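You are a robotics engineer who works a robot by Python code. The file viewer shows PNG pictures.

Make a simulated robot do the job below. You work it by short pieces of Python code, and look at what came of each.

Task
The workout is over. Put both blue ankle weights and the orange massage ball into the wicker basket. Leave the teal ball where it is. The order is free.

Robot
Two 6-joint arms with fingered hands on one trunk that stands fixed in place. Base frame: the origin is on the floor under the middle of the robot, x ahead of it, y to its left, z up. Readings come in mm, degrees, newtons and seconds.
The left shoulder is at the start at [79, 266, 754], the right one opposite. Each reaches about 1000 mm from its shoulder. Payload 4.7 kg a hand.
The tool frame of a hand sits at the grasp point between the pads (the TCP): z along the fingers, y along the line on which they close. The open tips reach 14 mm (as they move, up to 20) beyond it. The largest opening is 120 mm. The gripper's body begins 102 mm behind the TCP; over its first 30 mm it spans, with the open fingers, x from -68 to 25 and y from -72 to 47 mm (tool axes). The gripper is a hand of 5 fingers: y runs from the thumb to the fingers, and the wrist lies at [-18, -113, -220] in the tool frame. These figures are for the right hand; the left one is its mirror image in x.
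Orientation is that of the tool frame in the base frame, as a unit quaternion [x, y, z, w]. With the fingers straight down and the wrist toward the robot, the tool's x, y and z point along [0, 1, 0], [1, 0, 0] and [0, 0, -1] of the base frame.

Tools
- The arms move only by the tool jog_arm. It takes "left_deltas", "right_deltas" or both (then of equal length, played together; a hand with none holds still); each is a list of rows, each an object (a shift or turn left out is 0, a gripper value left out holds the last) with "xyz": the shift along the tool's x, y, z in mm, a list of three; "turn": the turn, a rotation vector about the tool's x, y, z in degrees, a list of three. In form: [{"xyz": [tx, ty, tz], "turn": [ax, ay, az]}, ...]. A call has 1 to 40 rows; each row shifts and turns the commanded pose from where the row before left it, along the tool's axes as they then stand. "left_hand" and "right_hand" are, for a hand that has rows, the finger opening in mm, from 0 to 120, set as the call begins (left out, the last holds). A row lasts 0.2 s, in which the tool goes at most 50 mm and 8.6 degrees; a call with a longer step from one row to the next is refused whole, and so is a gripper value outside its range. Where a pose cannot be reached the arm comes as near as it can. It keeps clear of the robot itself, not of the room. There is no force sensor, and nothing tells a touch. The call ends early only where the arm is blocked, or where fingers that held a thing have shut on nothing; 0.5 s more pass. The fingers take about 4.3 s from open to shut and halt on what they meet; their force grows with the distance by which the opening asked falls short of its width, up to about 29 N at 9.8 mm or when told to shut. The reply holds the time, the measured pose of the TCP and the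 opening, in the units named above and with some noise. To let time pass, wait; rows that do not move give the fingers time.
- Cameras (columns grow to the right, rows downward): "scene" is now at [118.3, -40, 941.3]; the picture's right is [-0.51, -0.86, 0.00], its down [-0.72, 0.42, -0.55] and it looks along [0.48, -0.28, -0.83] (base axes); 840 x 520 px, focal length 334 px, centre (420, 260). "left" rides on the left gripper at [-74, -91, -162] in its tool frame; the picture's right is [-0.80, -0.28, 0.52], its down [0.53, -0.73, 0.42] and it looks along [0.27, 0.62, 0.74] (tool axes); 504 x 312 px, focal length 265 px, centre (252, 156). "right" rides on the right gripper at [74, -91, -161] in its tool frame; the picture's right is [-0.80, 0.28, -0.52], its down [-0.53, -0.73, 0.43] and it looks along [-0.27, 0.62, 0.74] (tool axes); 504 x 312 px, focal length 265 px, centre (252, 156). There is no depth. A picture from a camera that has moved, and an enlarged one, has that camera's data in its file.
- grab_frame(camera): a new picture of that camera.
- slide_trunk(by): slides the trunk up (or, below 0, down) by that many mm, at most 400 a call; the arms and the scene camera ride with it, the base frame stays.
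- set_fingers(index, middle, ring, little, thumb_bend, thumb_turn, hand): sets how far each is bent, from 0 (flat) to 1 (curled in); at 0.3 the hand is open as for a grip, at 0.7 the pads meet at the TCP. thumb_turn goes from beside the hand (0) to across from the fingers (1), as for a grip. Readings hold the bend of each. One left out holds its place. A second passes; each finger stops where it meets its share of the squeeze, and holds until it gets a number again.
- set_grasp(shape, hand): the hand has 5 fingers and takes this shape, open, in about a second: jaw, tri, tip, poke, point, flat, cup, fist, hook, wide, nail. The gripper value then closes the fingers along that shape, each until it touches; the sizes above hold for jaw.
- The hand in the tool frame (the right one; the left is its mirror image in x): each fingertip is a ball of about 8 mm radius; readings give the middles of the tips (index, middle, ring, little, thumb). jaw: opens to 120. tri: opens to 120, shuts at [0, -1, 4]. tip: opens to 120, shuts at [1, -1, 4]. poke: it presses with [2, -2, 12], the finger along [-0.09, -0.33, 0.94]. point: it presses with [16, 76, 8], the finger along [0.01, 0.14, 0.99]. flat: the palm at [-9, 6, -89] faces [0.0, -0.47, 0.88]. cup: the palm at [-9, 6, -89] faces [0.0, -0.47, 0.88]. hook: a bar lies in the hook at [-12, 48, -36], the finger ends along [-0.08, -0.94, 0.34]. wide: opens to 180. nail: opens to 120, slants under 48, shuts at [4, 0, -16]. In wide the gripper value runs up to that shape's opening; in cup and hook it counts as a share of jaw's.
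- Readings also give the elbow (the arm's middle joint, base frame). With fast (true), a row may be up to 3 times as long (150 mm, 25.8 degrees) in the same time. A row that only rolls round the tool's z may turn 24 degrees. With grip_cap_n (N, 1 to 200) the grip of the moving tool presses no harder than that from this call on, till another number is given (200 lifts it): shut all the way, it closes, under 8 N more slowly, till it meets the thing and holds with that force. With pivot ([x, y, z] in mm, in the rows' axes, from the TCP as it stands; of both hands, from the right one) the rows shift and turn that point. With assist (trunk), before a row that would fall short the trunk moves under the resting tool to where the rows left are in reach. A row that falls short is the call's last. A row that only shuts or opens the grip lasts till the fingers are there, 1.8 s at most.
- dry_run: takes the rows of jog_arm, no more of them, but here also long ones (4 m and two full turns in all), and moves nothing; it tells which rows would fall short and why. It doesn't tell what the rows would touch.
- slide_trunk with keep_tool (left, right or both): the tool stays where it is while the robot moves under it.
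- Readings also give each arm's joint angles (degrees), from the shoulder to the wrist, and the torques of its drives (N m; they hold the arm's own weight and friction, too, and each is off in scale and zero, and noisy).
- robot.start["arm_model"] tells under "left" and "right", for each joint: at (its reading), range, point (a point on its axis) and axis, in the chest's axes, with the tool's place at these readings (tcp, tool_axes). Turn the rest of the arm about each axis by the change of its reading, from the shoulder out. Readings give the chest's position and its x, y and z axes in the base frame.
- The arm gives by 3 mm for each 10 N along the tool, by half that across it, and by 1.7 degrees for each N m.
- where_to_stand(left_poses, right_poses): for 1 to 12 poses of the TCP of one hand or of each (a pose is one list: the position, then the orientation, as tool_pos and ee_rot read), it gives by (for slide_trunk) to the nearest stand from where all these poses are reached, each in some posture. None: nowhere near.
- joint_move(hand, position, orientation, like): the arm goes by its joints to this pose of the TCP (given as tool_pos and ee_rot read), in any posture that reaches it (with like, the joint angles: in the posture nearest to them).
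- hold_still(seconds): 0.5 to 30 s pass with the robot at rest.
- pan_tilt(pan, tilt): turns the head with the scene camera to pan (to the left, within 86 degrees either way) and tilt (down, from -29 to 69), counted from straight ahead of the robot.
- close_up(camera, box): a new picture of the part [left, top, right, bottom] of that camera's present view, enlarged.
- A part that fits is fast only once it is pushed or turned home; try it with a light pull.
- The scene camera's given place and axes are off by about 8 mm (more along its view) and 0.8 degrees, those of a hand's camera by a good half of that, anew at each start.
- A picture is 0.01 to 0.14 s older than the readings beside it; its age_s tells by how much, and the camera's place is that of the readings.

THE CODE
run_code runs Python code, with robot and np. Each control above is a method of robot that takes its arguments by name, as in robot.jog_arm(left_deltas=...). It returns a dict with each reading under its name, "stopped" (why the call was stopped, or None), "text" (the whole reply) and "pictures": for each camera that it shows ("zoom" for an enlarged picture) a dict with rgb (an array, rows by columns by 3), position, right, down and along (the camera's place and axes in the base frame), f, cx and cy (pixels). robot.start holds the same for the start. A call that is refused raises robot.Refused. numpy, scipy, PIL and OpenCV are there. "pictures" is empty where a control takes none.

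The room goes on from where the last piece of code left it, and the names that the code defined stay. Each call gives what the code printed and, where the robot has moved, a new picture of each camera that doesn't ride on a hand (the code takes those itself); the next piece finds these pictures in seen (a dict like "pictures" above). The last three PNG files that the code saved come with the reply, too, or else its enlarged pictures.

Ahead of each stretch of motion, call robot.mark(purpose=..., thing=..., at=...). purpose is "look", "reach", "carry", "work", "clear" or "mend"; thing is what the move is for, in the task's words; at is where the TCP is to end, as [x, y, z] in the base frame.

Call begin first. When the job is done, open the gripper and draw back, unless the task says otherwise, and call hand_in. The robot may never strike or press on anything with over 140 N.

Request:
begin()

```text
The code runs in /workdir/runs/start0.
time: 0.0
left_tool_pos: [593.9, 263.8, 405.0]
left_ee_rot: [0.708, 0.707, 0.0, 0.0]
left_opening: 119.6
left_shape: jaw
left_bend: [0.3, 0.3, 0.3, 0.3, 0.3, 0.97]
left_fingertips: [[-7.4, 67.7, 3.8], [13.1, 67.5, 5.0], [33.1, 68.9, 0.4], [51.5, 66.9, -21.9], [-0.2, -69.0, 3.4]]
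left_joint angles: [22.5, 12.4, 0.0, 124.0, 9.6, -108.2, 12.3]
left_joint torques: [18.64, 4.37, -0.25, 6.19, -0.18, 1.64, 0.06]
left_elbow: [273.5, 344.0, 378.0]
right_tool_pos: [372.1, -505.9, 412.8]
right_ee_rot: [0.707, 0.707, -0.001, -0.001]
right_opening: 119.8
right_shape: jaw
right_bend: [0.3, 0.3, 0.3, 0.3, 0.3, 0.97]
right_fingertips: [[7.1, 67.8, 3.4], [-12.7, 67.4, 5.8], [-33.0, 68.6, 0.0], [-51.6, 67.0, -22.2], [-0.4, -69.3, 2.9]]
right_joint angles: [-39.0, 101.2, 0.0, 136.9, 23.4, -36.6, 78.4]
right_joint torques: [5.92, 16.43, 1.1, 2.28, -0.66, 0.22, 0.07]
right_elbow: [52.4, -684.2, 829.6]
trunk travel left (down, up): [-229.0, 711.0]
chest position: [2.0, -2.2, 752.1]
chest axes: [[1.0, 0.0, -0.0025], [0.0, 1.0, 0.0014], [0.0025, -0.0014, 1.0]]
head pan, tilt: [-30.4, 56.4]
at 0 s; pictures: scene
```

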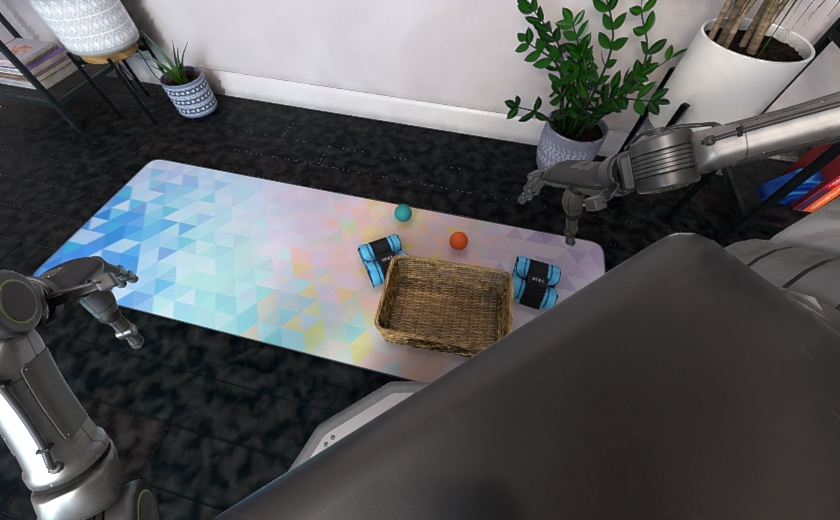

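```python
from PIL import Image
print(robot.start.keys())
print(robot.start['arm_model'])
p=robot.start['pictures']['scene']
print({k:v for k,v in p.items() if k!='rgb'})
z1=robot.close_up(camera='scene',box=[340,185,580,375])
z2=robot.close_up(camera='scene',box=[345,220,435,300])
z3=robot.close_up(camera='scene',box=[490,240,580,320])
for z in (z1,z2,z3):
    print({k:(v if k!='rgb' else v.shape) for k,v in z['pictures']['zoom'].items()})
```

```text
dict_keys(['stopped', 'text', 'time', 'left_tool_pos', 'left_ee_rot', 'left_opening', 'left_shape', 'left_bend', 'left_fingertips', 'left_joint angles', 'left_joint torques', 'left_elbow', 'right_tool_pos', 'right_ee_rot', 'right_opening', 'right_shape', 'right_bend', 'right_fingertips', 'right_joint angles', 'right_joint torques', 'right_elbow', 'trunk travel left (down, up)', 'chest position', 'chest axes', 'head pan, tilt', 'pictures', 'arm_model'])
{'left': {'at': [22.54, 12.45, 0.0, 124.02, 9.56, -108.22, 12.3], 'range': [[-66.0, 170.0], [-23.0, 147.0], [0.0, 0.0], [2.0, 144.0], [-164.0, 164.0], [-115.0, 115.0], [-172.0, 172.0]], 'point': [[68.1, 192.3, 0.2], [76.6, 267.4, 1.8], [125.9, 292.0, -113.9], [270.6, 345.6, -371.9], [355.0, 327.8, -304.8], [476.9, 283.3, -125.0], [510.1, 283.2, -168.8]], 'axis': [[0.0007, -0.9558, -0.2941], [0.9227, -0.1128, 0.3687], [0.0, 0.0, 0.0], [-0.0311, -0.9749, -0.2203], [-0.5497, 0.2008, -0.8109], [-0.1693, -0.9773, -0.1272], [-0.6052, 0.0012, 0.7961]], 'slides': [False, False, False, False, False, False, False], 'tcp': [591.2, 265.1, -344.8], 'tool_axes': [[-0.0003, 1.0, -0.0018], [1.0, 0.0003, 0.0042], [0.0042, -0.0018, -1.0]]}, 'right': {'at': [-38.97, 101.17, 0.0, 136.89, 23.42, -36.62, 78.39], 'range': [[-66.0, 170.0], [-23.0, 147.0], [0.0, 0.0], [2.0, 144.0], [-164.0, 164.0],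 [-115.0, 115.0], [-172.0, 172.0]], 'point': [[68.1, -190.2, 0.8], [54.0, -264.3, 5.6], [45.5, -389.0, 33.4], [50.9, -686.1, 78.9], [128.4, -651.2, 10.4], [257.2, -521.9, -115.5], [290.5, -522.0, -159.3]], 'axis': [[-0.0008, -0.9549, 0.2969], [-0.779, 0.1867, 0.5985], [0.0, 0.0, 0.0], [0.6235, 0.1294, 0.7711], [0.581, 0.5833, -0.5676], [0.78, -0.2, 0.5929], [0.6049, -0.0015, -0.7963]], 'slides': [False, False, False, False, False, False, False], 'tcp': [371.5, -504.5, -335.4], 'tool_axes': [[-0.0001, 1.0, -0.002], [1.0, 0.0001, 0.0039], [0.0039, -0.002, -1.0]]}}
{'position': array([118.3, -40. , 941.3]), 'right': array([-0.5063, -0.8624,  0.    ]), 'down': array([-0.7196,  0.4225, -0.5511]), 'along': array([ 0.4752, -0.279 , -0.8345]), 'f': 333.8, 'cx': 420.0, 'cy': 260.0, 'age_s': 0.04}
{'position': array([118.3, -40. , 941.3]), 'right': array([-0.5063, -0.8624,  0.    ]), 'down': array([-0.7196,  0.4225, -0.5511]), 'along': array([ 0.4752, -0.279 , -0.8345]), 'f': 913.6, 'cx': 310.5, 'cy': 205.3, 'age_s': 0.04, 'rgb': (520, 840, 3)}
{'position': array([118.3, -40. , 941.3]), 'right': array([-0.5063, -0.8624,  0.    ]), 'down': array([-0.7196,  0.4225, -0.5511]), 'along': array([ 0.4752, -0.279 , -0.8345]), 'f': 2169.7, 'cx': 615.0, 'cy': 260.0, 'age_s': 0.04, 'rgb': (520, 840, 3)}
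{'position': array([118.3, -40. , 941.3]), 'right': array([-0.5063, -0.8624,  0.    ]), 'down': array([-0.7196,  0.4225, -0.5511]), 'along': array([ 0.4752, -0.279 , -0.8345]), 'f': 2169.7, 'cx': -327.5, 'cy': 130.0, 'age_s': 0.04, 'rgb': (520, 840, 3)}
at 0 s; pictures: 002_zoom.png, 003_zoom.png, 004_zoom.png
```

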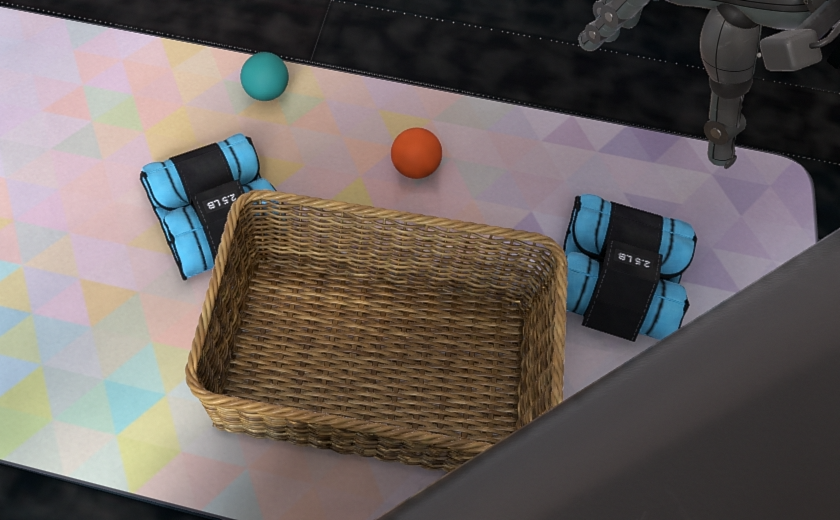

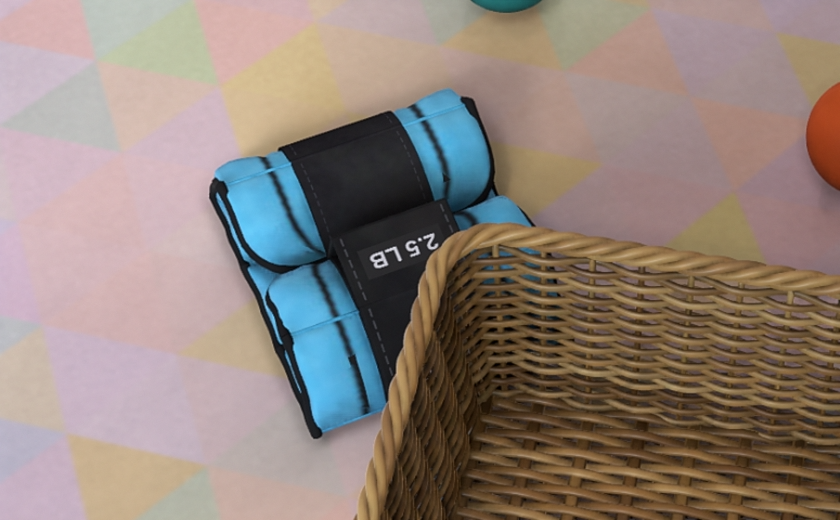

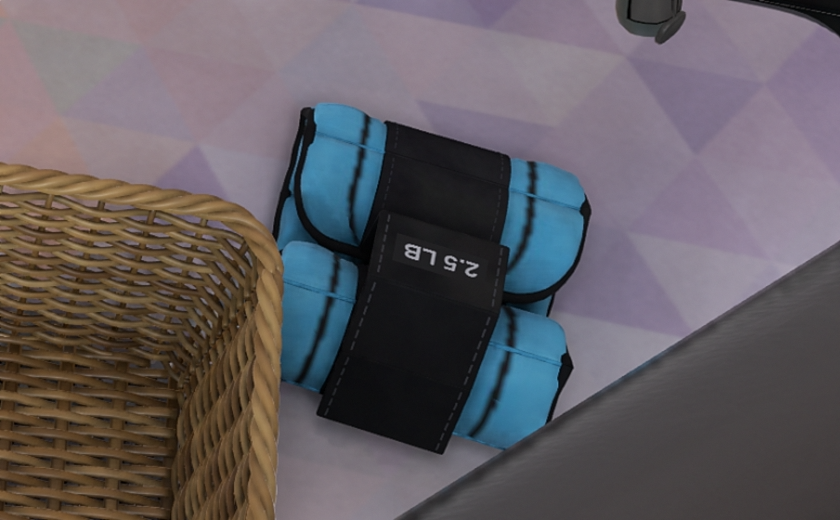

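```python
P0=robot.start['pictures']['scene']
Z1,Z2,Z3=[z['pictures']['zoom'] for z in (z1,z2,z3)]
r=robot.grab_frame(camera='right'); R0=r['pictures']['right']
l=robot.grab_frame(camera='left'); L0=l['pictures']['left']
def save(p,n,s=1):
    im=Image.fromarray(np.asarray(p['rgb']).astype('uint8'))
    if s!=1: im=im.resize((im.width*s,im.height*s),Image.LANCZOS)
    im.save(n)
save(R0,'r0.png',2); save(L0,'l0.png',2)
def ray(p,u,v):
    d=np.array(p['along'])+np.array(p['right'])*(u-p['cx'])/p['f']+np.array(p['down'])*(v-p['cy'])/p['f']
    return np.array(p['position'],float),d/np.linalg.norm(d)
def onz(p,u,v,z):
    o,d=ray(p,u,v); return o+d*(z-o[2])/d[2]
def proj(p,X):
    d=np.array(X,float)-p['position']; a=d@p['along']
    return np.array([p['cx']+p['f']*(d@p['right'])/a,p['cy']+p['f']*(d@p['down'])/a])
def tri(*obs):
    A=np.zeros((3,3));b=np.zeros(3);rs=[]
    for p,u,v in obs:
        o,d=ray(p,u,v);M=np.eye(3)-np.outer(d,d);A+=M;b+=M@o;rs.append((o,M))
    X=np.linalg.solve(A,b)
    return X,[round(float(np.linalg.norm(M@(X-o))),1) for o,M in rs]
np.set_printoptions(precision=1,suppress=True)
for p in (R0,L0): print({k:v for k,v in p.items() if k!='rgb'})
print('orange',onz(Z1,416,153,35),'teal',onz(Z1,264,76,35))
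for n,(u,v) in dict(a=(246,193),b=(562,243),c=(190,385)).items():
    print(n,onz(Z1,u,v,130),onz(Z1,u,v,160))
for u,v in [(212,185),(470,98),(316,436)]: print('A',onz(Z2,u,v,30))
for u,v in [(305,108),(588,200),(545,450),(270,380)]: print('B',onz(Z3,u,v,30))
```

```text
{'position': array([ 284.6, -431.4,  574.8]), 'right': array([ 0.3, -0.8,  0.5]), 'down': array([-0.7, -0.5, -0.4]), 'along': array([ 0.6, -0.3, -0.7]), 'f': 264.7, 'cx': 252.0, 'cy': 156.0, 'age_s': 0.022}
{'position': array([501.4, 190. , 565.4]), 'right': array([-0.3, -0.8, -0.5]), 'down': array([-0.7,  0.5, -0.4]), 'along': array([ 0.6,  0.3, -0.7]), 'f': 264.7, 'cx': 252.0, 'cy': 156.0, 'age_s': 0.045}
orange [ 635.2 -494.6   35. ] teal [ 840.5 -393.3   35. ]
a [ 629.  -259.5  130. ] [ 610.1 -251.4  160. ]
b [ 408.  -512.2  130. ] [ 397.3 -494.8  160. ]
c [ 462.8 -110.7  130. ] [ 450.1 -108.1  160. ]
A [ 782.2 -189.1   30. ]
A [ 764.7 -330.5   30. ]
A [ 622.7 -170.5   30. ]
B [ 486.5 -627.8   30. ]
B [ 373.2 -712.8   30. ]
B [ 283.  -600.7   30. ]
B [ 374.9 -514.7   30. ]
at 0 s; pictures: r0.png, l0.png
```

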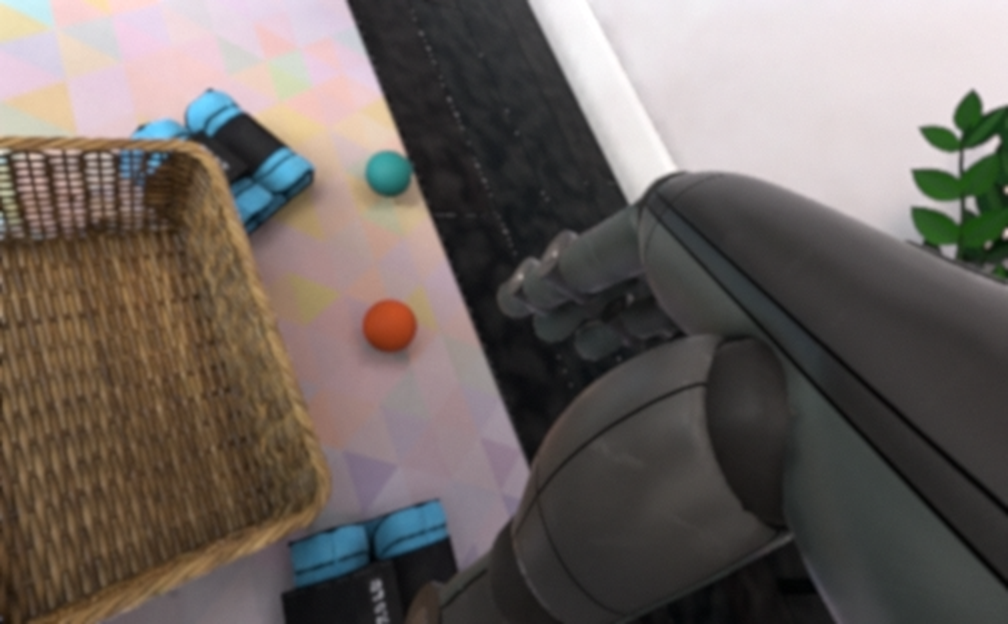

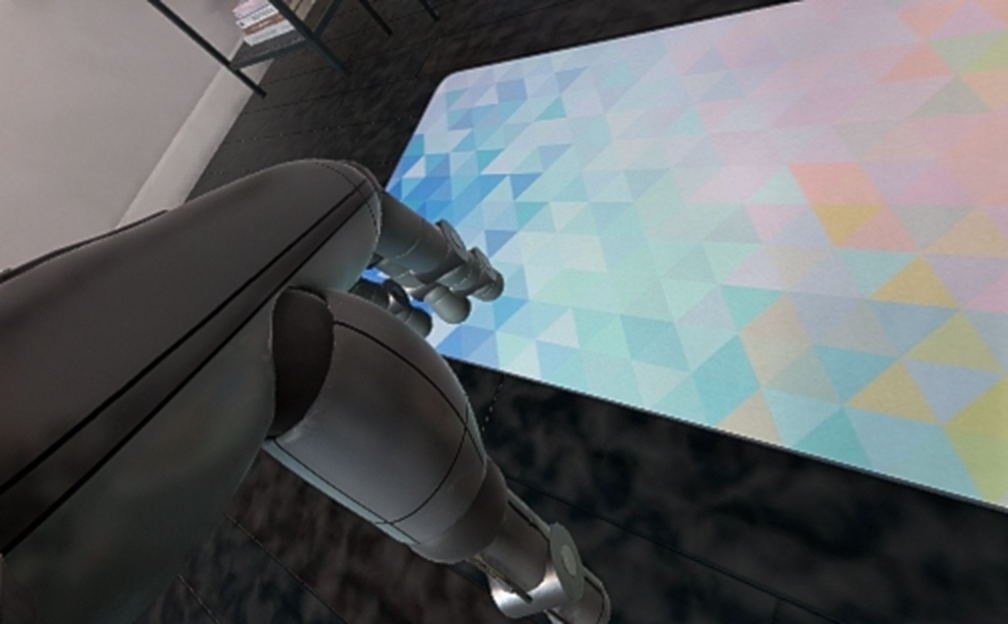

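```python
np.set_printoptions(precision=3,suppress=True)
RA=robot.close_up(camera='right',box=[50,30,180,130])['pictures']['zoom']
RB=robot.close_up(camera='right',box=[120,222,250,312])['pictures']['zoom']
save(RA,'ra.png',2);save(RB,'rb.png',2)
print(RA['rgb'].shape)
print('orange',tri((Z1,416.5,153),(R0,389.5/2,325.5/2)))
print('teal',tri((Z1,264.5,76.5),(R0,388/2,173/2)))
print('corner a',tri((Z1,246,196),(R0,200/2,149/2)))
print('corner b',tri((Z1,558,244),(R0,320/2,503/2)))
```

```text
(312, 504, 3)
orange (array([ 635.067, -498.21 ,   25.18 ]), [4.7, 4.7])
teal (array([ 840.405, -393.97 ,   29.914]), [2.5, 2.5])
corner a (array([ 619.957, -255.742,  134.553]), [2.4, 2.4])
corner b (array([ 395.501, -499.702,  146.375]), [7.7, 7.7])
at 0 s; pictures: ra.png, rb.png
```

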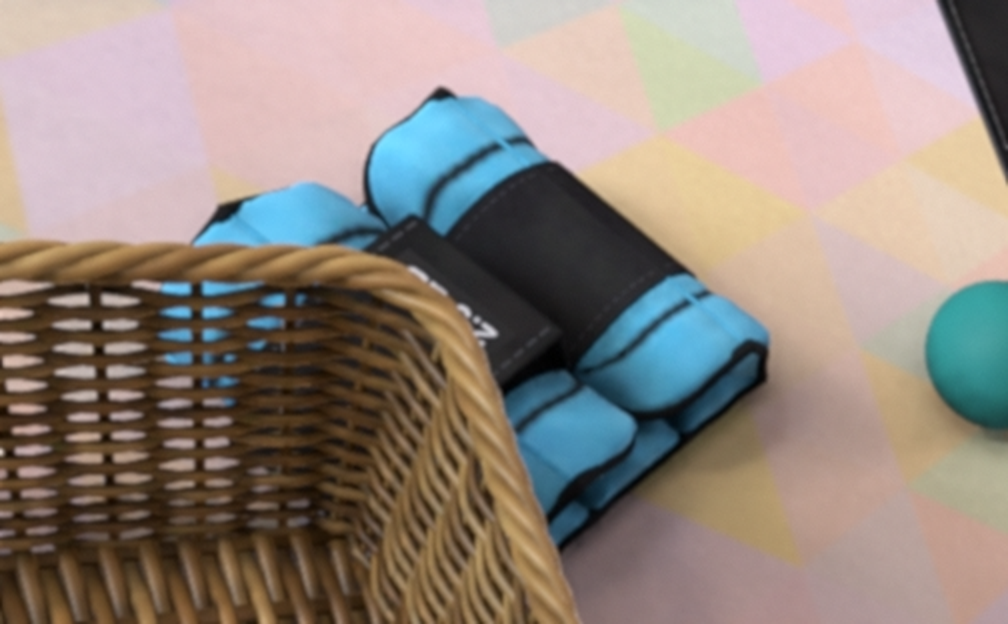

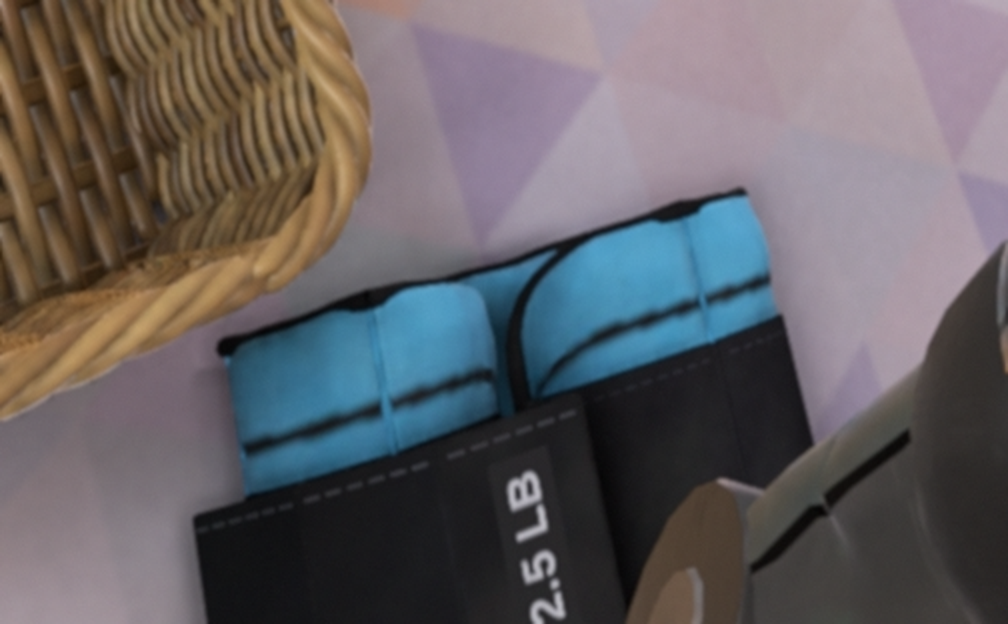

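```python
import cv2
def ortho(p,x0,x1,y0,y1,z,s=2,grid=50):
    # image: up = +x, right = -y
    xs=np.arange(x1,x0,-1/s); ys=np.arange(y1,y0,-1/s)
    Y,X=np.meshgrid(ys,xs); D=np.stack([X,Y,np.full_like(X,z)],-1)-p['position']
    a=D@p['along']; u=p['cx']+p['f']*(D@p['right'])/a; v=p['cy']+p['f']*(D@p['down'])/a
    im=cv2.remap(np.asarray(p['rgb']).astype('uint8'),u.astype('f4')-.5,v.astype('f4')-.5,cv2.INTER_CUBIC)
    if grid:
        for x in range(int(np.ceil(x0/grid))*grid,int(x1),grid):
            r=int((x1-x)*s); cv2.line(im,(0,r),(im.shape[1],r),(255,255,0),1); cv2.putText(im,str(x),(2,r-2),0,.4,(255,0,0),1)
        for y in range(int(np.ceil(y0/grid))*grid,int(y1),grid):
            c=int((y1-y)*s); cv2.line(im,(c,0),(c,im.shape[0]),(255,255,0),1); cv2.putText(im,str(y),(c+2,12),0,.4,(255,0,0),1)
    return im
# correspondences
print('A strap corner L',tri((Z2,339,234),(RA,415/2,215/2)))
print('A strap corner R',tri((Z2,446,198),(RA,563/2,333/2)))
print('A far-left top corner',tri((Z2,216,181),(RA,441/2,90/2)))
print('A far-right top corner',tri((Z2,468,98),(RA,760/2,346/2)))
print('A strap far L',tri((Z2,279,148),(RA,553/2,161/2)))
print('A strap far R',tri((Z2,390,110),(RA,693/2,275/2)))
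print('B strap corner L',tri((Z3,385,211),(RB,582/2,394/2)))
print('B strap near L',tri((Z3,317,414),(RB,194/2,517/2)))
print('B strap far L',tri((Z3,386,121),(RB,781/2,315/2)))
print('B "B"',tri((Z3,413,252),(RB,524/2,490/2)))
print('B far-left corner',tri((Z3,304,109),(RB,743/2,191/2)))
a=ortho(Z1,200,900,-800,-50,5,s=1.2); b=ortho(R0,200,900,-800,-50,5,s=1.2)
Image.fromarray(np.hstack([a,b])).save('o.png')
```

```text
A strap corner L (array([ 684.738, -220.386,   80.619]), [3.0, 3.0])
A strap corner R (array([ 682.632, -276.519,   72.904]), [2.8, 2.8])
A far-left top corner (array([ 755.879, -185.495,   62.248]), [3.4, 3.4])
A far-right top corner (array([ 748.615, -322.39 ,   49.285]), [2.5, 2.5])
A strap far L (array([ 767.526, -223.776,   50.8  ]), [2.8, 2.8])
A strap far R (array([ 765.755, -285.44 ,   43.489]), [2.9, 2.9])
B strap corner L (array([ 394.282, -588.624,   85.823]), [6.5, 6.5])
B strap near L (array([ 342.514, -522.552,   34.831]), [6.9, 6.9])
B strap far L (array([ 448.321, -652.939,   39.668]), [7.7, 7.7])
B "B" (array([ 368.207, -580.589,   94.323]), [7.0, 7.0])
B far-left corner (array([ 485.324, -638.545,   12.667]), [7.6, 7.6])
at 0 s; pictures: o.png
```

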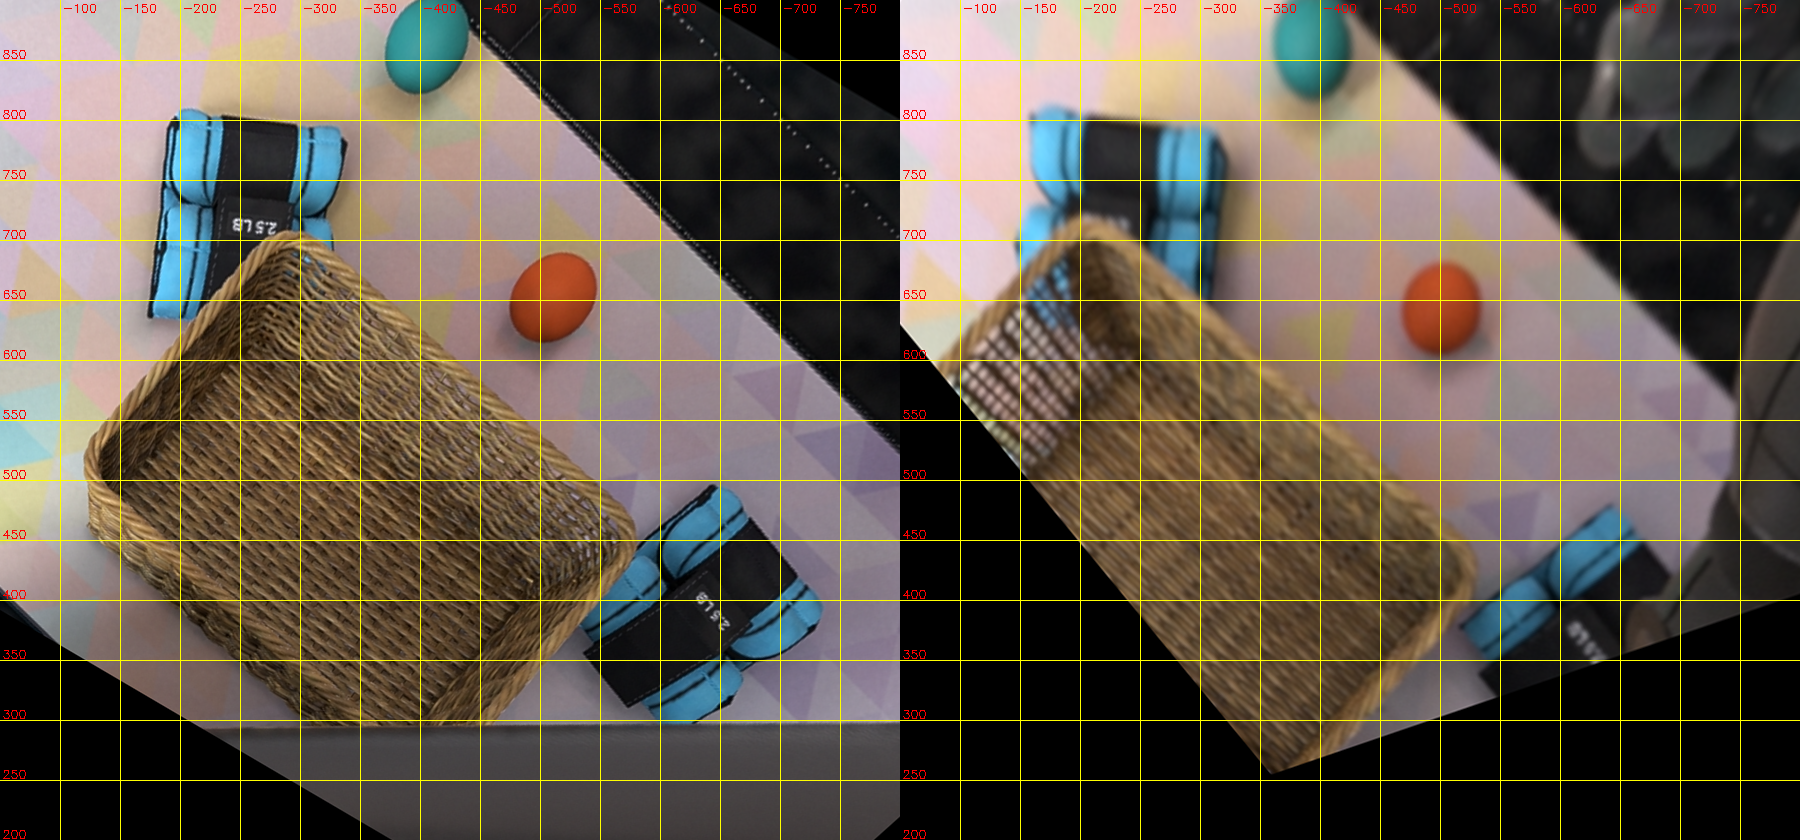

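```python
def mosaic(cam,box,k):
    # high-res picture of a part of a camera's view
    W,H=(840,520) if cam=='scene' else (504,312)
    base=robot.grab_frame(camera=cam)['pictures'][cam]
    l,t,r,b=box
    out=np.zeros(((b-t)*k,(r-l)*k,3),'uint8')
    tw,th=W//k,H//k
    U,V=np.meshgrid((np.arange(out.shape[1])+.5)/k+l,(np.arange(out.shape[0])+.5)/k+t)
    xn=(U-base['cx'])/base['f']; yn=(V-base['cy'])/base['f']
    for y in range(t,b,th-4):
        for x in range(l,r,tw-4):
            x0=min(x,W-tw);y0=min(y,H-th)
            z=robot.close_up(camera=cam,box=[x0,y0,x0+tw,y0+th])['pictures']['zoom']
            u=xn*z['f']+z['cx']-.5; v=yn*z['f']+z['cy']-.5
            m=(u>=0)&(u<=W-1)&(v>=0)&(v<=H-1)
            w=cv2.remap(np.asarray(z['rgb']).astype('uint8'),u.astype('f4'),v.astype('f4'),cv2.INTER_LINEAR)
            out[m]=w[m]
    p=dict(base); p['rgb']=out; p['f']=base['f']*k; p['cx']=(base['cx']-l)*k; p['cy']=(base['cy']-t)*k
    return p
import time
t=time.time()
SM=mosaic('scene',[20,140,640,400],3); RM=mosaic('right',[0,0,320,312],3); LM=mosaic('left',[180,0,504,290],3)
print(time.time()-t)
save(SM,'sm.png');save(RM,'rm.png');save(LM,'lm.png')
```

```text
6.655095338821411
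at 0 s; pictures: sm.png, rm.png, lm.png
```

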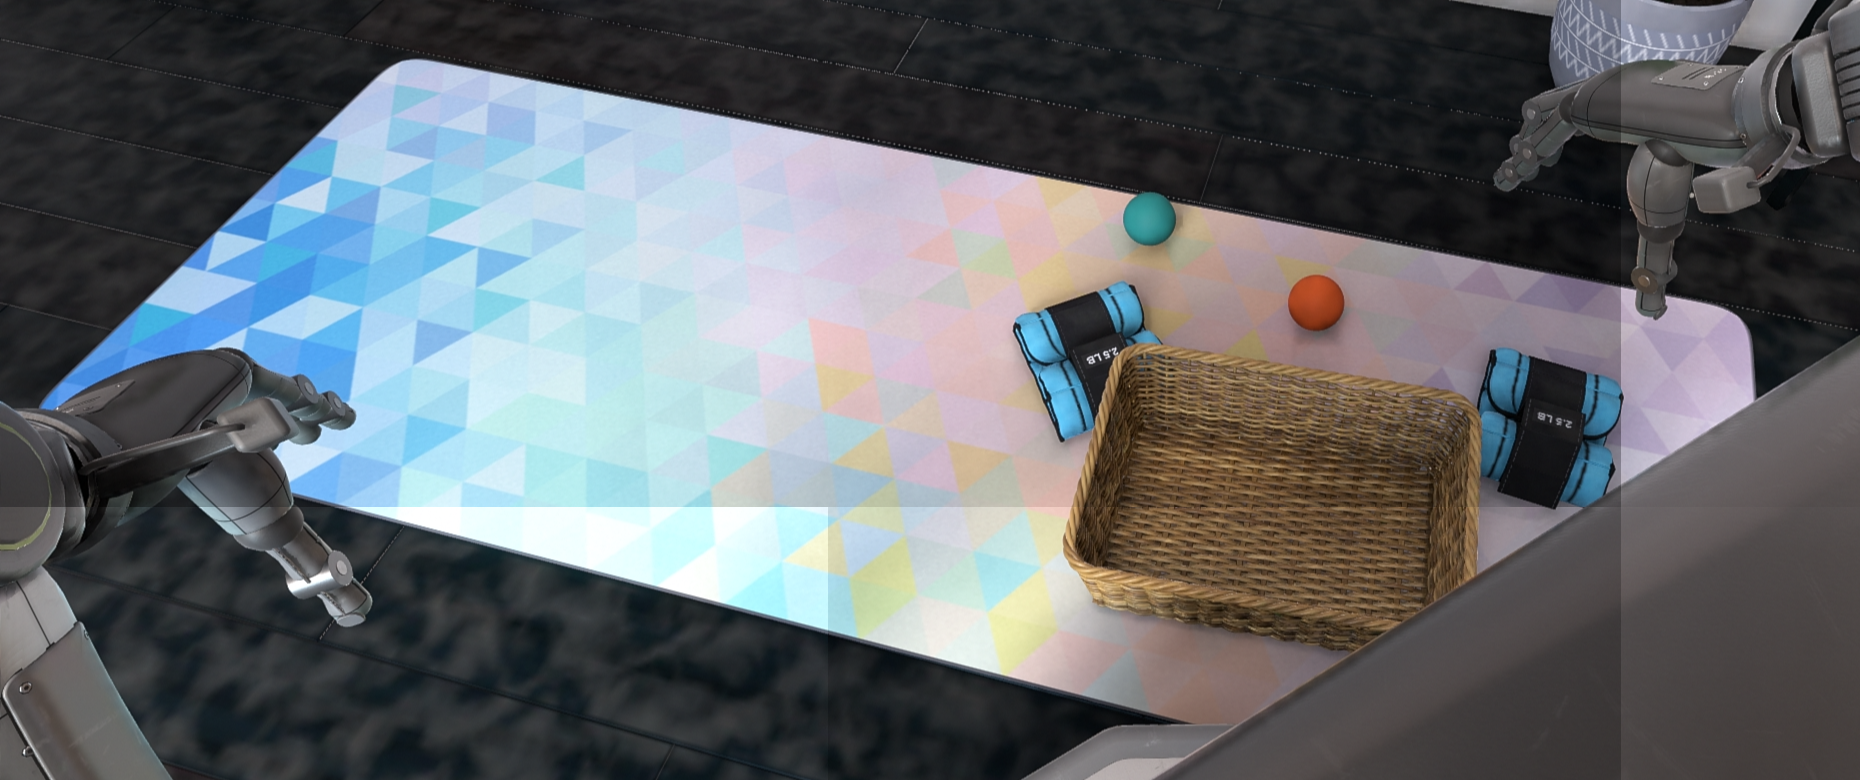

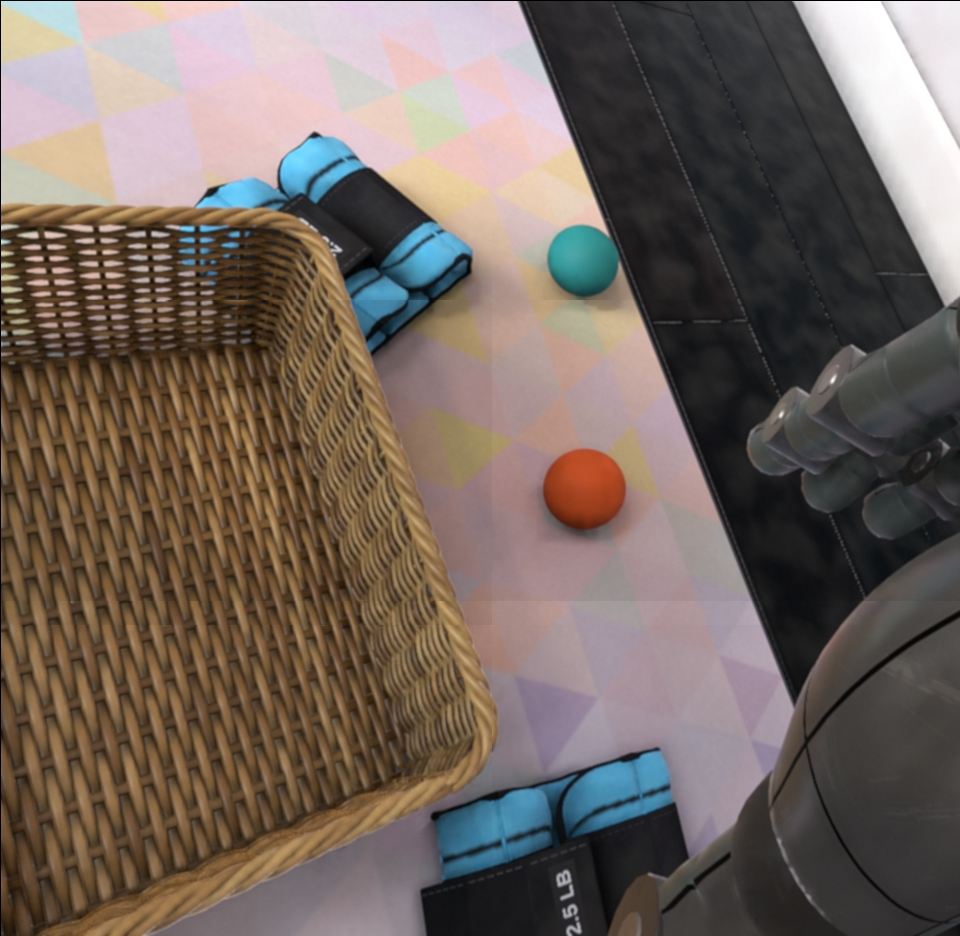

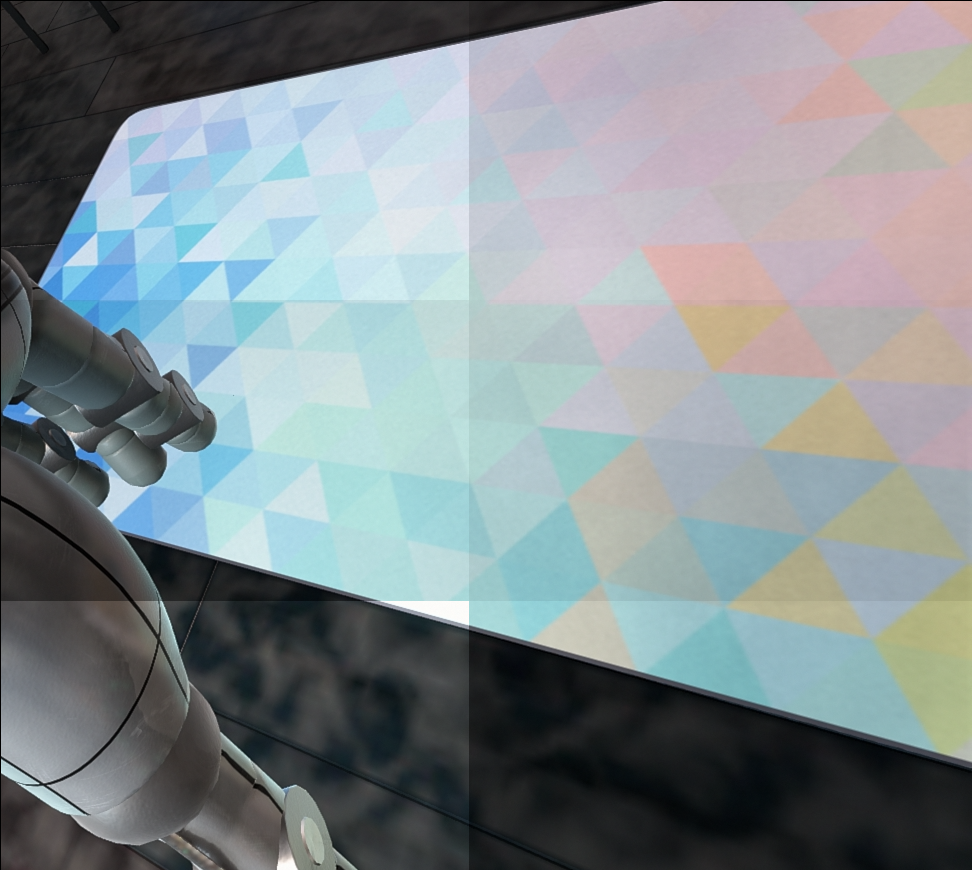

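```python
from scipy.spatial.transform import Rotation as Rot
from scipy.optimize import least_squares
ZM=6.
def feat(im):
    f=im.astype('f4')+1
    c=f/f.sum(-1,keepdims=True)
    c=cv2.GaussianBlur(c,(0,0),1.5)-cv2.GaussianBlur(c,(0,0),8)
    return c
def matmask(im):
    hsv=cv2.cvtColor(im,cv2.COLOR_RGB2HSV)
    return (hsv[...,2]>110)&(im.min(-1)>70)
def matches(pa,pb,x0,x1,y0,y1,h=35,S=30,step=30,thr=.7):
    a=ortho(pa,x0,x1,y0,y1,ZM,1,0); b=ortho(pb,x0,x1,y0,y1,ZM,1,0)
    ma,mb=matmask(a),matmask(b); fa,fb=feat(a),feat(b); out=[]
    for r in range(h+S,a.shape[0]-h-S,step):
        for c in range(h+S,a.shape[1]-h-S,step):
            if ma[r-h-6:r+h+6,c-h-6:c+h+6].mean()<.995 or mb[r-h:r+h,c-h:c+h].mean()<.995: continue
            res=cv2.matchTemplate(fb[r-h-S:r+h+S,c-h-S:c+h+S],fa[r-h:r+h,c-h:c+h],cv2.TM_CCOEFF_NORMED)
            _,mx,_,loc=cv2.minMaxLoc(res)
            if mx<thr or min(loc)==0 or max(loc)==2*S: continue
            dc,dr=loc[0]-S,loc[1]-S
            XA=np.array([x1-r,y1-c,ZM]);XB=np.array([x1-r-dr,y1-c-dc,ZM])
            out.append((proj(pa,XA),proj(pb,XB),XA,XB-XA,mx))
    return out
mR=matches(SM,RM,300,1200,-850,200); mL=matches(SM,LM,400,1700,-300,1000,step=60)
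print(len(mR),len(mL))
for m in mR[::4]+mL[::6]: print(m[2][:2],m[3][:2],round(m[4],2))
def corr(p,d):
    # d: shift (cam axes), rotvec deg (cam axes)
    q=dict(p); A=np.stack([p['right'],p['down'],p['along']],1)
    q['position']=p['position']+A@d[:3]; B=A@Rot.from_rotvec(np.radians(d[3:])).as_matrix()
    q['right'],q['down'],q['along']=B.T
    return q
st=robot.start
def tips(s,h): return np.array(s[h+'_tool_pos'])+Rot.from_quat(s[h+'_ee_rot']).apply(np.array(s[h+'_fingertips']))
for h in('left','right'): print([proj(SM,t).round() for t in tips(st,h)])
```

```text
75 83
[1015. -165.] [-3. -2.] 0.98
[ 985. -195.] [-4. -2.] 0.99
[ 955. -165.] [-4. -1.] 0.99
[ 955. -285.] [-6. -4.] 0.98
[ 925. -225.] [-5. -2.] 0.99
[ 895. -105.] [-3.  1.] 0.97
[ 895. -225.] [-5. -2.] 0.98
[ 865. -105.] [-3.  1.] 0.97
[ 865. -225.] [-6. -1.] 0.99
[835. -75.] [-3.  2.] 0.97
[775. -45.] [-3.  4.] 0.98
[ 775. -435.] [-10.  -4.] 0.98
[ 745. -105.] [-4.  3.] 0.98
[ 745. -495.] [-12.  -4.] 0.99
[ 715. -375.] [-9. -2.] 0.89
[ 685. -105.] [-3.  6.] 0.81
[ 595. -615.] [-14.  -4.] 0.94
[ 565. -615.] [-14.  -3.] 0.92
[ 535. -615.] [-15.  -3.] 0.9
[1395.  455.] [-29. -29.] 0.97
[1335.  335.] [-25. -23.] 0.98
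[1275.  275.] [-23. -20.] 0.95
[1215.  275.] [-19. -19.] 0.98
[1155.  275.] [-18. -20.] 0.98
[1095.  335.] [-15. -20.] 0.99
[1095.  -25.] [-15. -10.] 0.96
[1035.   95.] [-13. -12.] 0.96
[975. 275.] [-10. -16.] 0.98
[975. -85.] [-11.  -8.] 0.93
[915.  95.] [ -9. -11.] 0.98
[855. 215.] [ -6. -13.] 0.97
[795. 155.] [ -5. -11.] 0.98
[735.  95.] [ -4. -10.] 0.92
[array([352., 411.]), array([317., 427.]), array([275., 436.]), array([210., 433.]), array([362., 599.])]
[array([1522.,  178.]), array([1542.,  170.]), array([1564.,  153.]), array([1595.,  123.]), array([1668.,  304.])]
at 0 s; pictures: none, as the robot has not moved
```

```python
ims=[];TZ=[]
for h,i in (('left',0),('left',4),('right',0),('right',4)):
    t=tips(st,h)[i]; u,v=proj(P0,t); u=int(u);v=int(v)
    z=robot.close_up(camera='scene',box=[u-40,v-25,u+40,v+25])['pictures']['zoom']; TZ.append((z,t))
    im=np.asarray(z['rgb']).astype('uint8').copy(); c=proj(z,t); rr=8*z['f']/((t-z['position'])@z['along'])
    print(h,i,c,rr)
    im=np.clip((im/255.)**.7*255,0,255).astype('uint8')
    cv2.circle(im,tuple(int(a) for a in c),int(rr),(255,0,0),1); ims.append(im)
Image.fromarray(np.vstack([np.hstack(ims[:2]),np.hstack(ims[2:])])).save('t.png')
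```

```text
left 0 [421.755 270.367] 44.34893580316503
left 4 [426.349 265.499] 49.69364130626236
right 0 [422.363 262.109] 38.31384784407483
right 4 [429.268 263.162] 42.01144042203999
at 0 s; pictures: t.png
```

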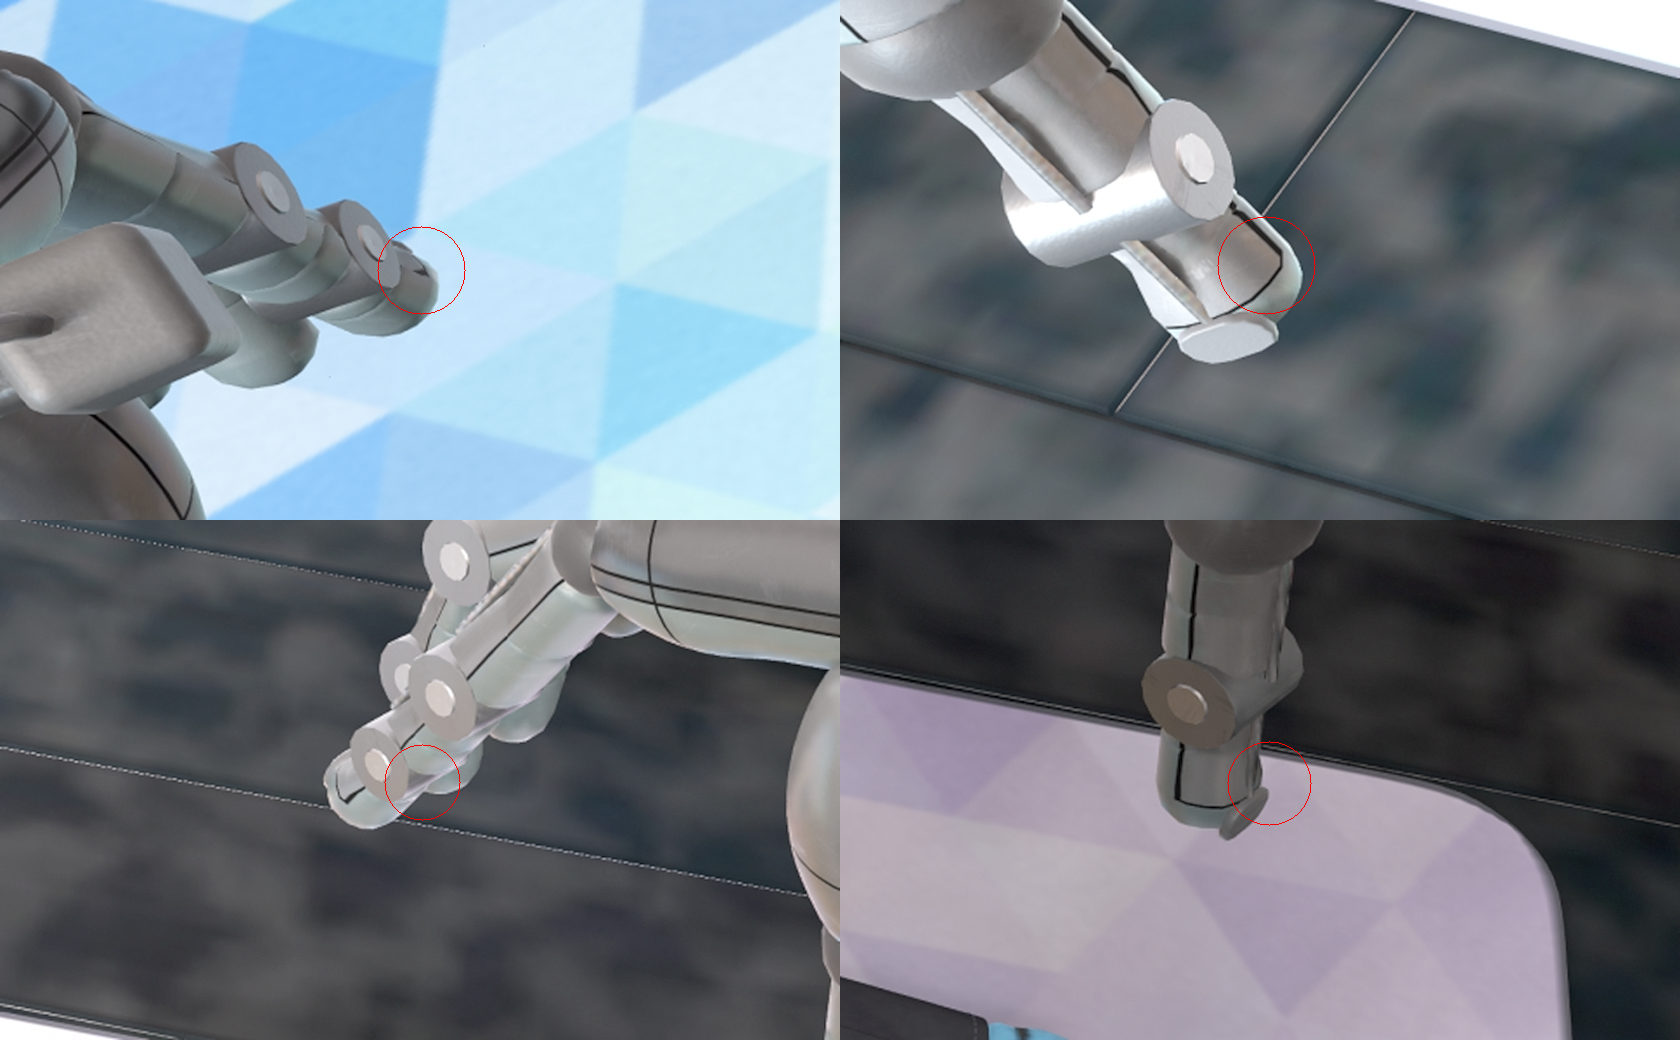

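```python
tipobs=[(388,287),(1243-840,280),(367,785-520),(1207-840,783-520)]
pairs=[((Z2,339,234),(RA,415/2,215/2)),((Z2,446,198),(RA,563/2,333/2)),((Z3,385,211),(RB,582/2,394/2)),((Z3,413,252),(RB,524/2,490/2)),((SM,1316,302.5),(RM,584.5,489)),((SM,1149.5,218.5),(RM,583,260.5))]
def res(x):
    ds,dr,dl=x[:6],x[6:12],x[12:18]; zm=x[18]
    S,Rr,L=corr(SM,ds),corr(RM,dr),corr(LM,dl); o=[]
    for m in mR: o+=list((onz(S,*m[0],zm)-onz(Rr,*m[1],zm))[:2]/2)
    for m in mL: o+=list((onz(S,*m[0],zm)-onz(L,*m[1],zm))[:2]/2.5)
    for (z,t),ob in zip(TZ,tipobs): o+=list((proj(corr(z,ds),t)-ob)/8)
    o+=list((proj(Rr,tips(st,'right')[0])-[775,448])/6)
    o+=list((proj(L,tips(st,'left')[0])-[190,425])/6)
    o+=list(ds/[6,6,9,.6,.6,.6])+list(dr/[3,3,5,.35,.35,.35])+list(dl/[3,3,5,.35,.35,.35])+[(zm-6)/2]
    return np.array(o)
sol=least_squares(res,np.r_[np.zeros(18),6],loss='soft_l1'); x=sol.x
DS,DR,DL=x[:6],x[6:12],x[12:18]
print(DS,DR,DL,x[18],np.std(sol.fun[:316])*2.2,sol.fun[316:])
def T2(a,b): return tri((corr(a[0],DS),*a[1:]),(corr(b[0],DR),*b[1:]))
np.set_printoptions(precision=1,suppress=True)
for n,a,b in [('A strap L',(Z2,339,234),(RA,415/2,215/2)),('A strap R',(Z2,446,198),(RA,563/2,333/2)),('A farL',(Z2,216,181),(RA,441/2,90/2)),('A farR',(Z2,468,98),(RA,760/2,346/2)),
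 ('A sfL',(Z2,279,148),(RA,553/2,161/2)),('A sfR',(Z2,390,110),(RA,693/2,275/2)),('B strapL',(Z3,385,211),(RB,582/2,394/2)),('B snL',(Z3,317,414),(RB,194/2,517/2)),('B sfL',(Z3,386,121),(RB,781/2,315/2)),('B B',(Z3,413,252),(RB,524/2,490/2)),('B farL',(Z3,304,109),(RB,743/2,191/2)),
 ('orange',*pairs[4]),('teal',*pairs[5]),('ca',(Z1,246,196),(R0,100,74.5)),('cb',(Z1,558,244),(R0,160,251.5))]: print(n,T2(a,b))
S=corr(SM,DS);Rr=corr(RM,DR)
print('ball d',56/S['f']*np.linalg.norm(T2(*pairs[4])[0]-S['position']))
a=ortho(S,150,850,-800,-50,140,s=1.2); b=ortho(Rr,150,850,-800,-50,140,s=1.2)
Image.fromarray(np.hstack([a,b])).save('o.png')
a=ortho(S,150,850,-800,-50,45,s=1.2); b=ortho(Rr,150,850,-800,-50,45,s=1.2)
Image.fromarray(np.hstack([a,b])).save('o2.png')
```

```text
[-1.627 -1.216 -6.686 -0.063  0.725  0.253] [ 3.063 -0.939  6.532 -0.128  0.428 -0.488] [ -2.523   1.678 -13.083   0.258  -0.397   0.   ] 6.335962327871752 0.5035014258003621 [-0.084 -0.081 -0.299  0.096  0.262  0.301  0.078 -0.161  0.519 -0.709
  0.297  0.091 -0.271 -0.203 -0.743 -0.105  1.209  0.422  1.021 -0.313
  1.306 -0.366  1.224 -1.395 -0.841  0.559 -2.617  0.737 -1.134  0.001
  0.168]
A strap L (array([ 683.1, -231.1,   80.1]), [0.6, 0.6])
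A strap R (array([ 679.2, -287.1,   75. ]), [0.1, 0.1])
A farL (array([ 753.9, -196.6,   61.7]), [1.5, 1.5])
A farR (array([ 741.9, -332.9,   55.3]), [0.1, 0.1])
A sfL (array([ 764.1, -235.1,   52.1]), [0.8, 0.8])
A sfR (array([ 760.1, -296.4,   47.8]), [0.6, 0.6])
B strapL (array([ 394.4, -601.9,   79.3]), [0.8, 0.8])
B snL (array([ 343.1, -537.4,   20.6]), [0.0, 0.0])
B sfL (array([ 446.8, -664.5,   38.9]), [0.1, 0.1])
B B (array([ 369.1, -595.8,   83.2]), [0.2, 0.2])
B farL (array([ 481.2, -646.5,   19.2]), [0.1, 0.1])
orange (array([ 625.5, -505.1,   38.5]), [0.4, 0.4])
teal (array([ 829.7, -404.2,   39.6]), [0.5, 0.5])
ca (array([ 618.3, -265.8,  134.5]), [0.3, 0.3])
cb (array([ 394.8, -509.6,  144.7]), [1.3, 1.3])
ball d 63.86031604302772
at 0 s; pictures: o.png, o2.png
```

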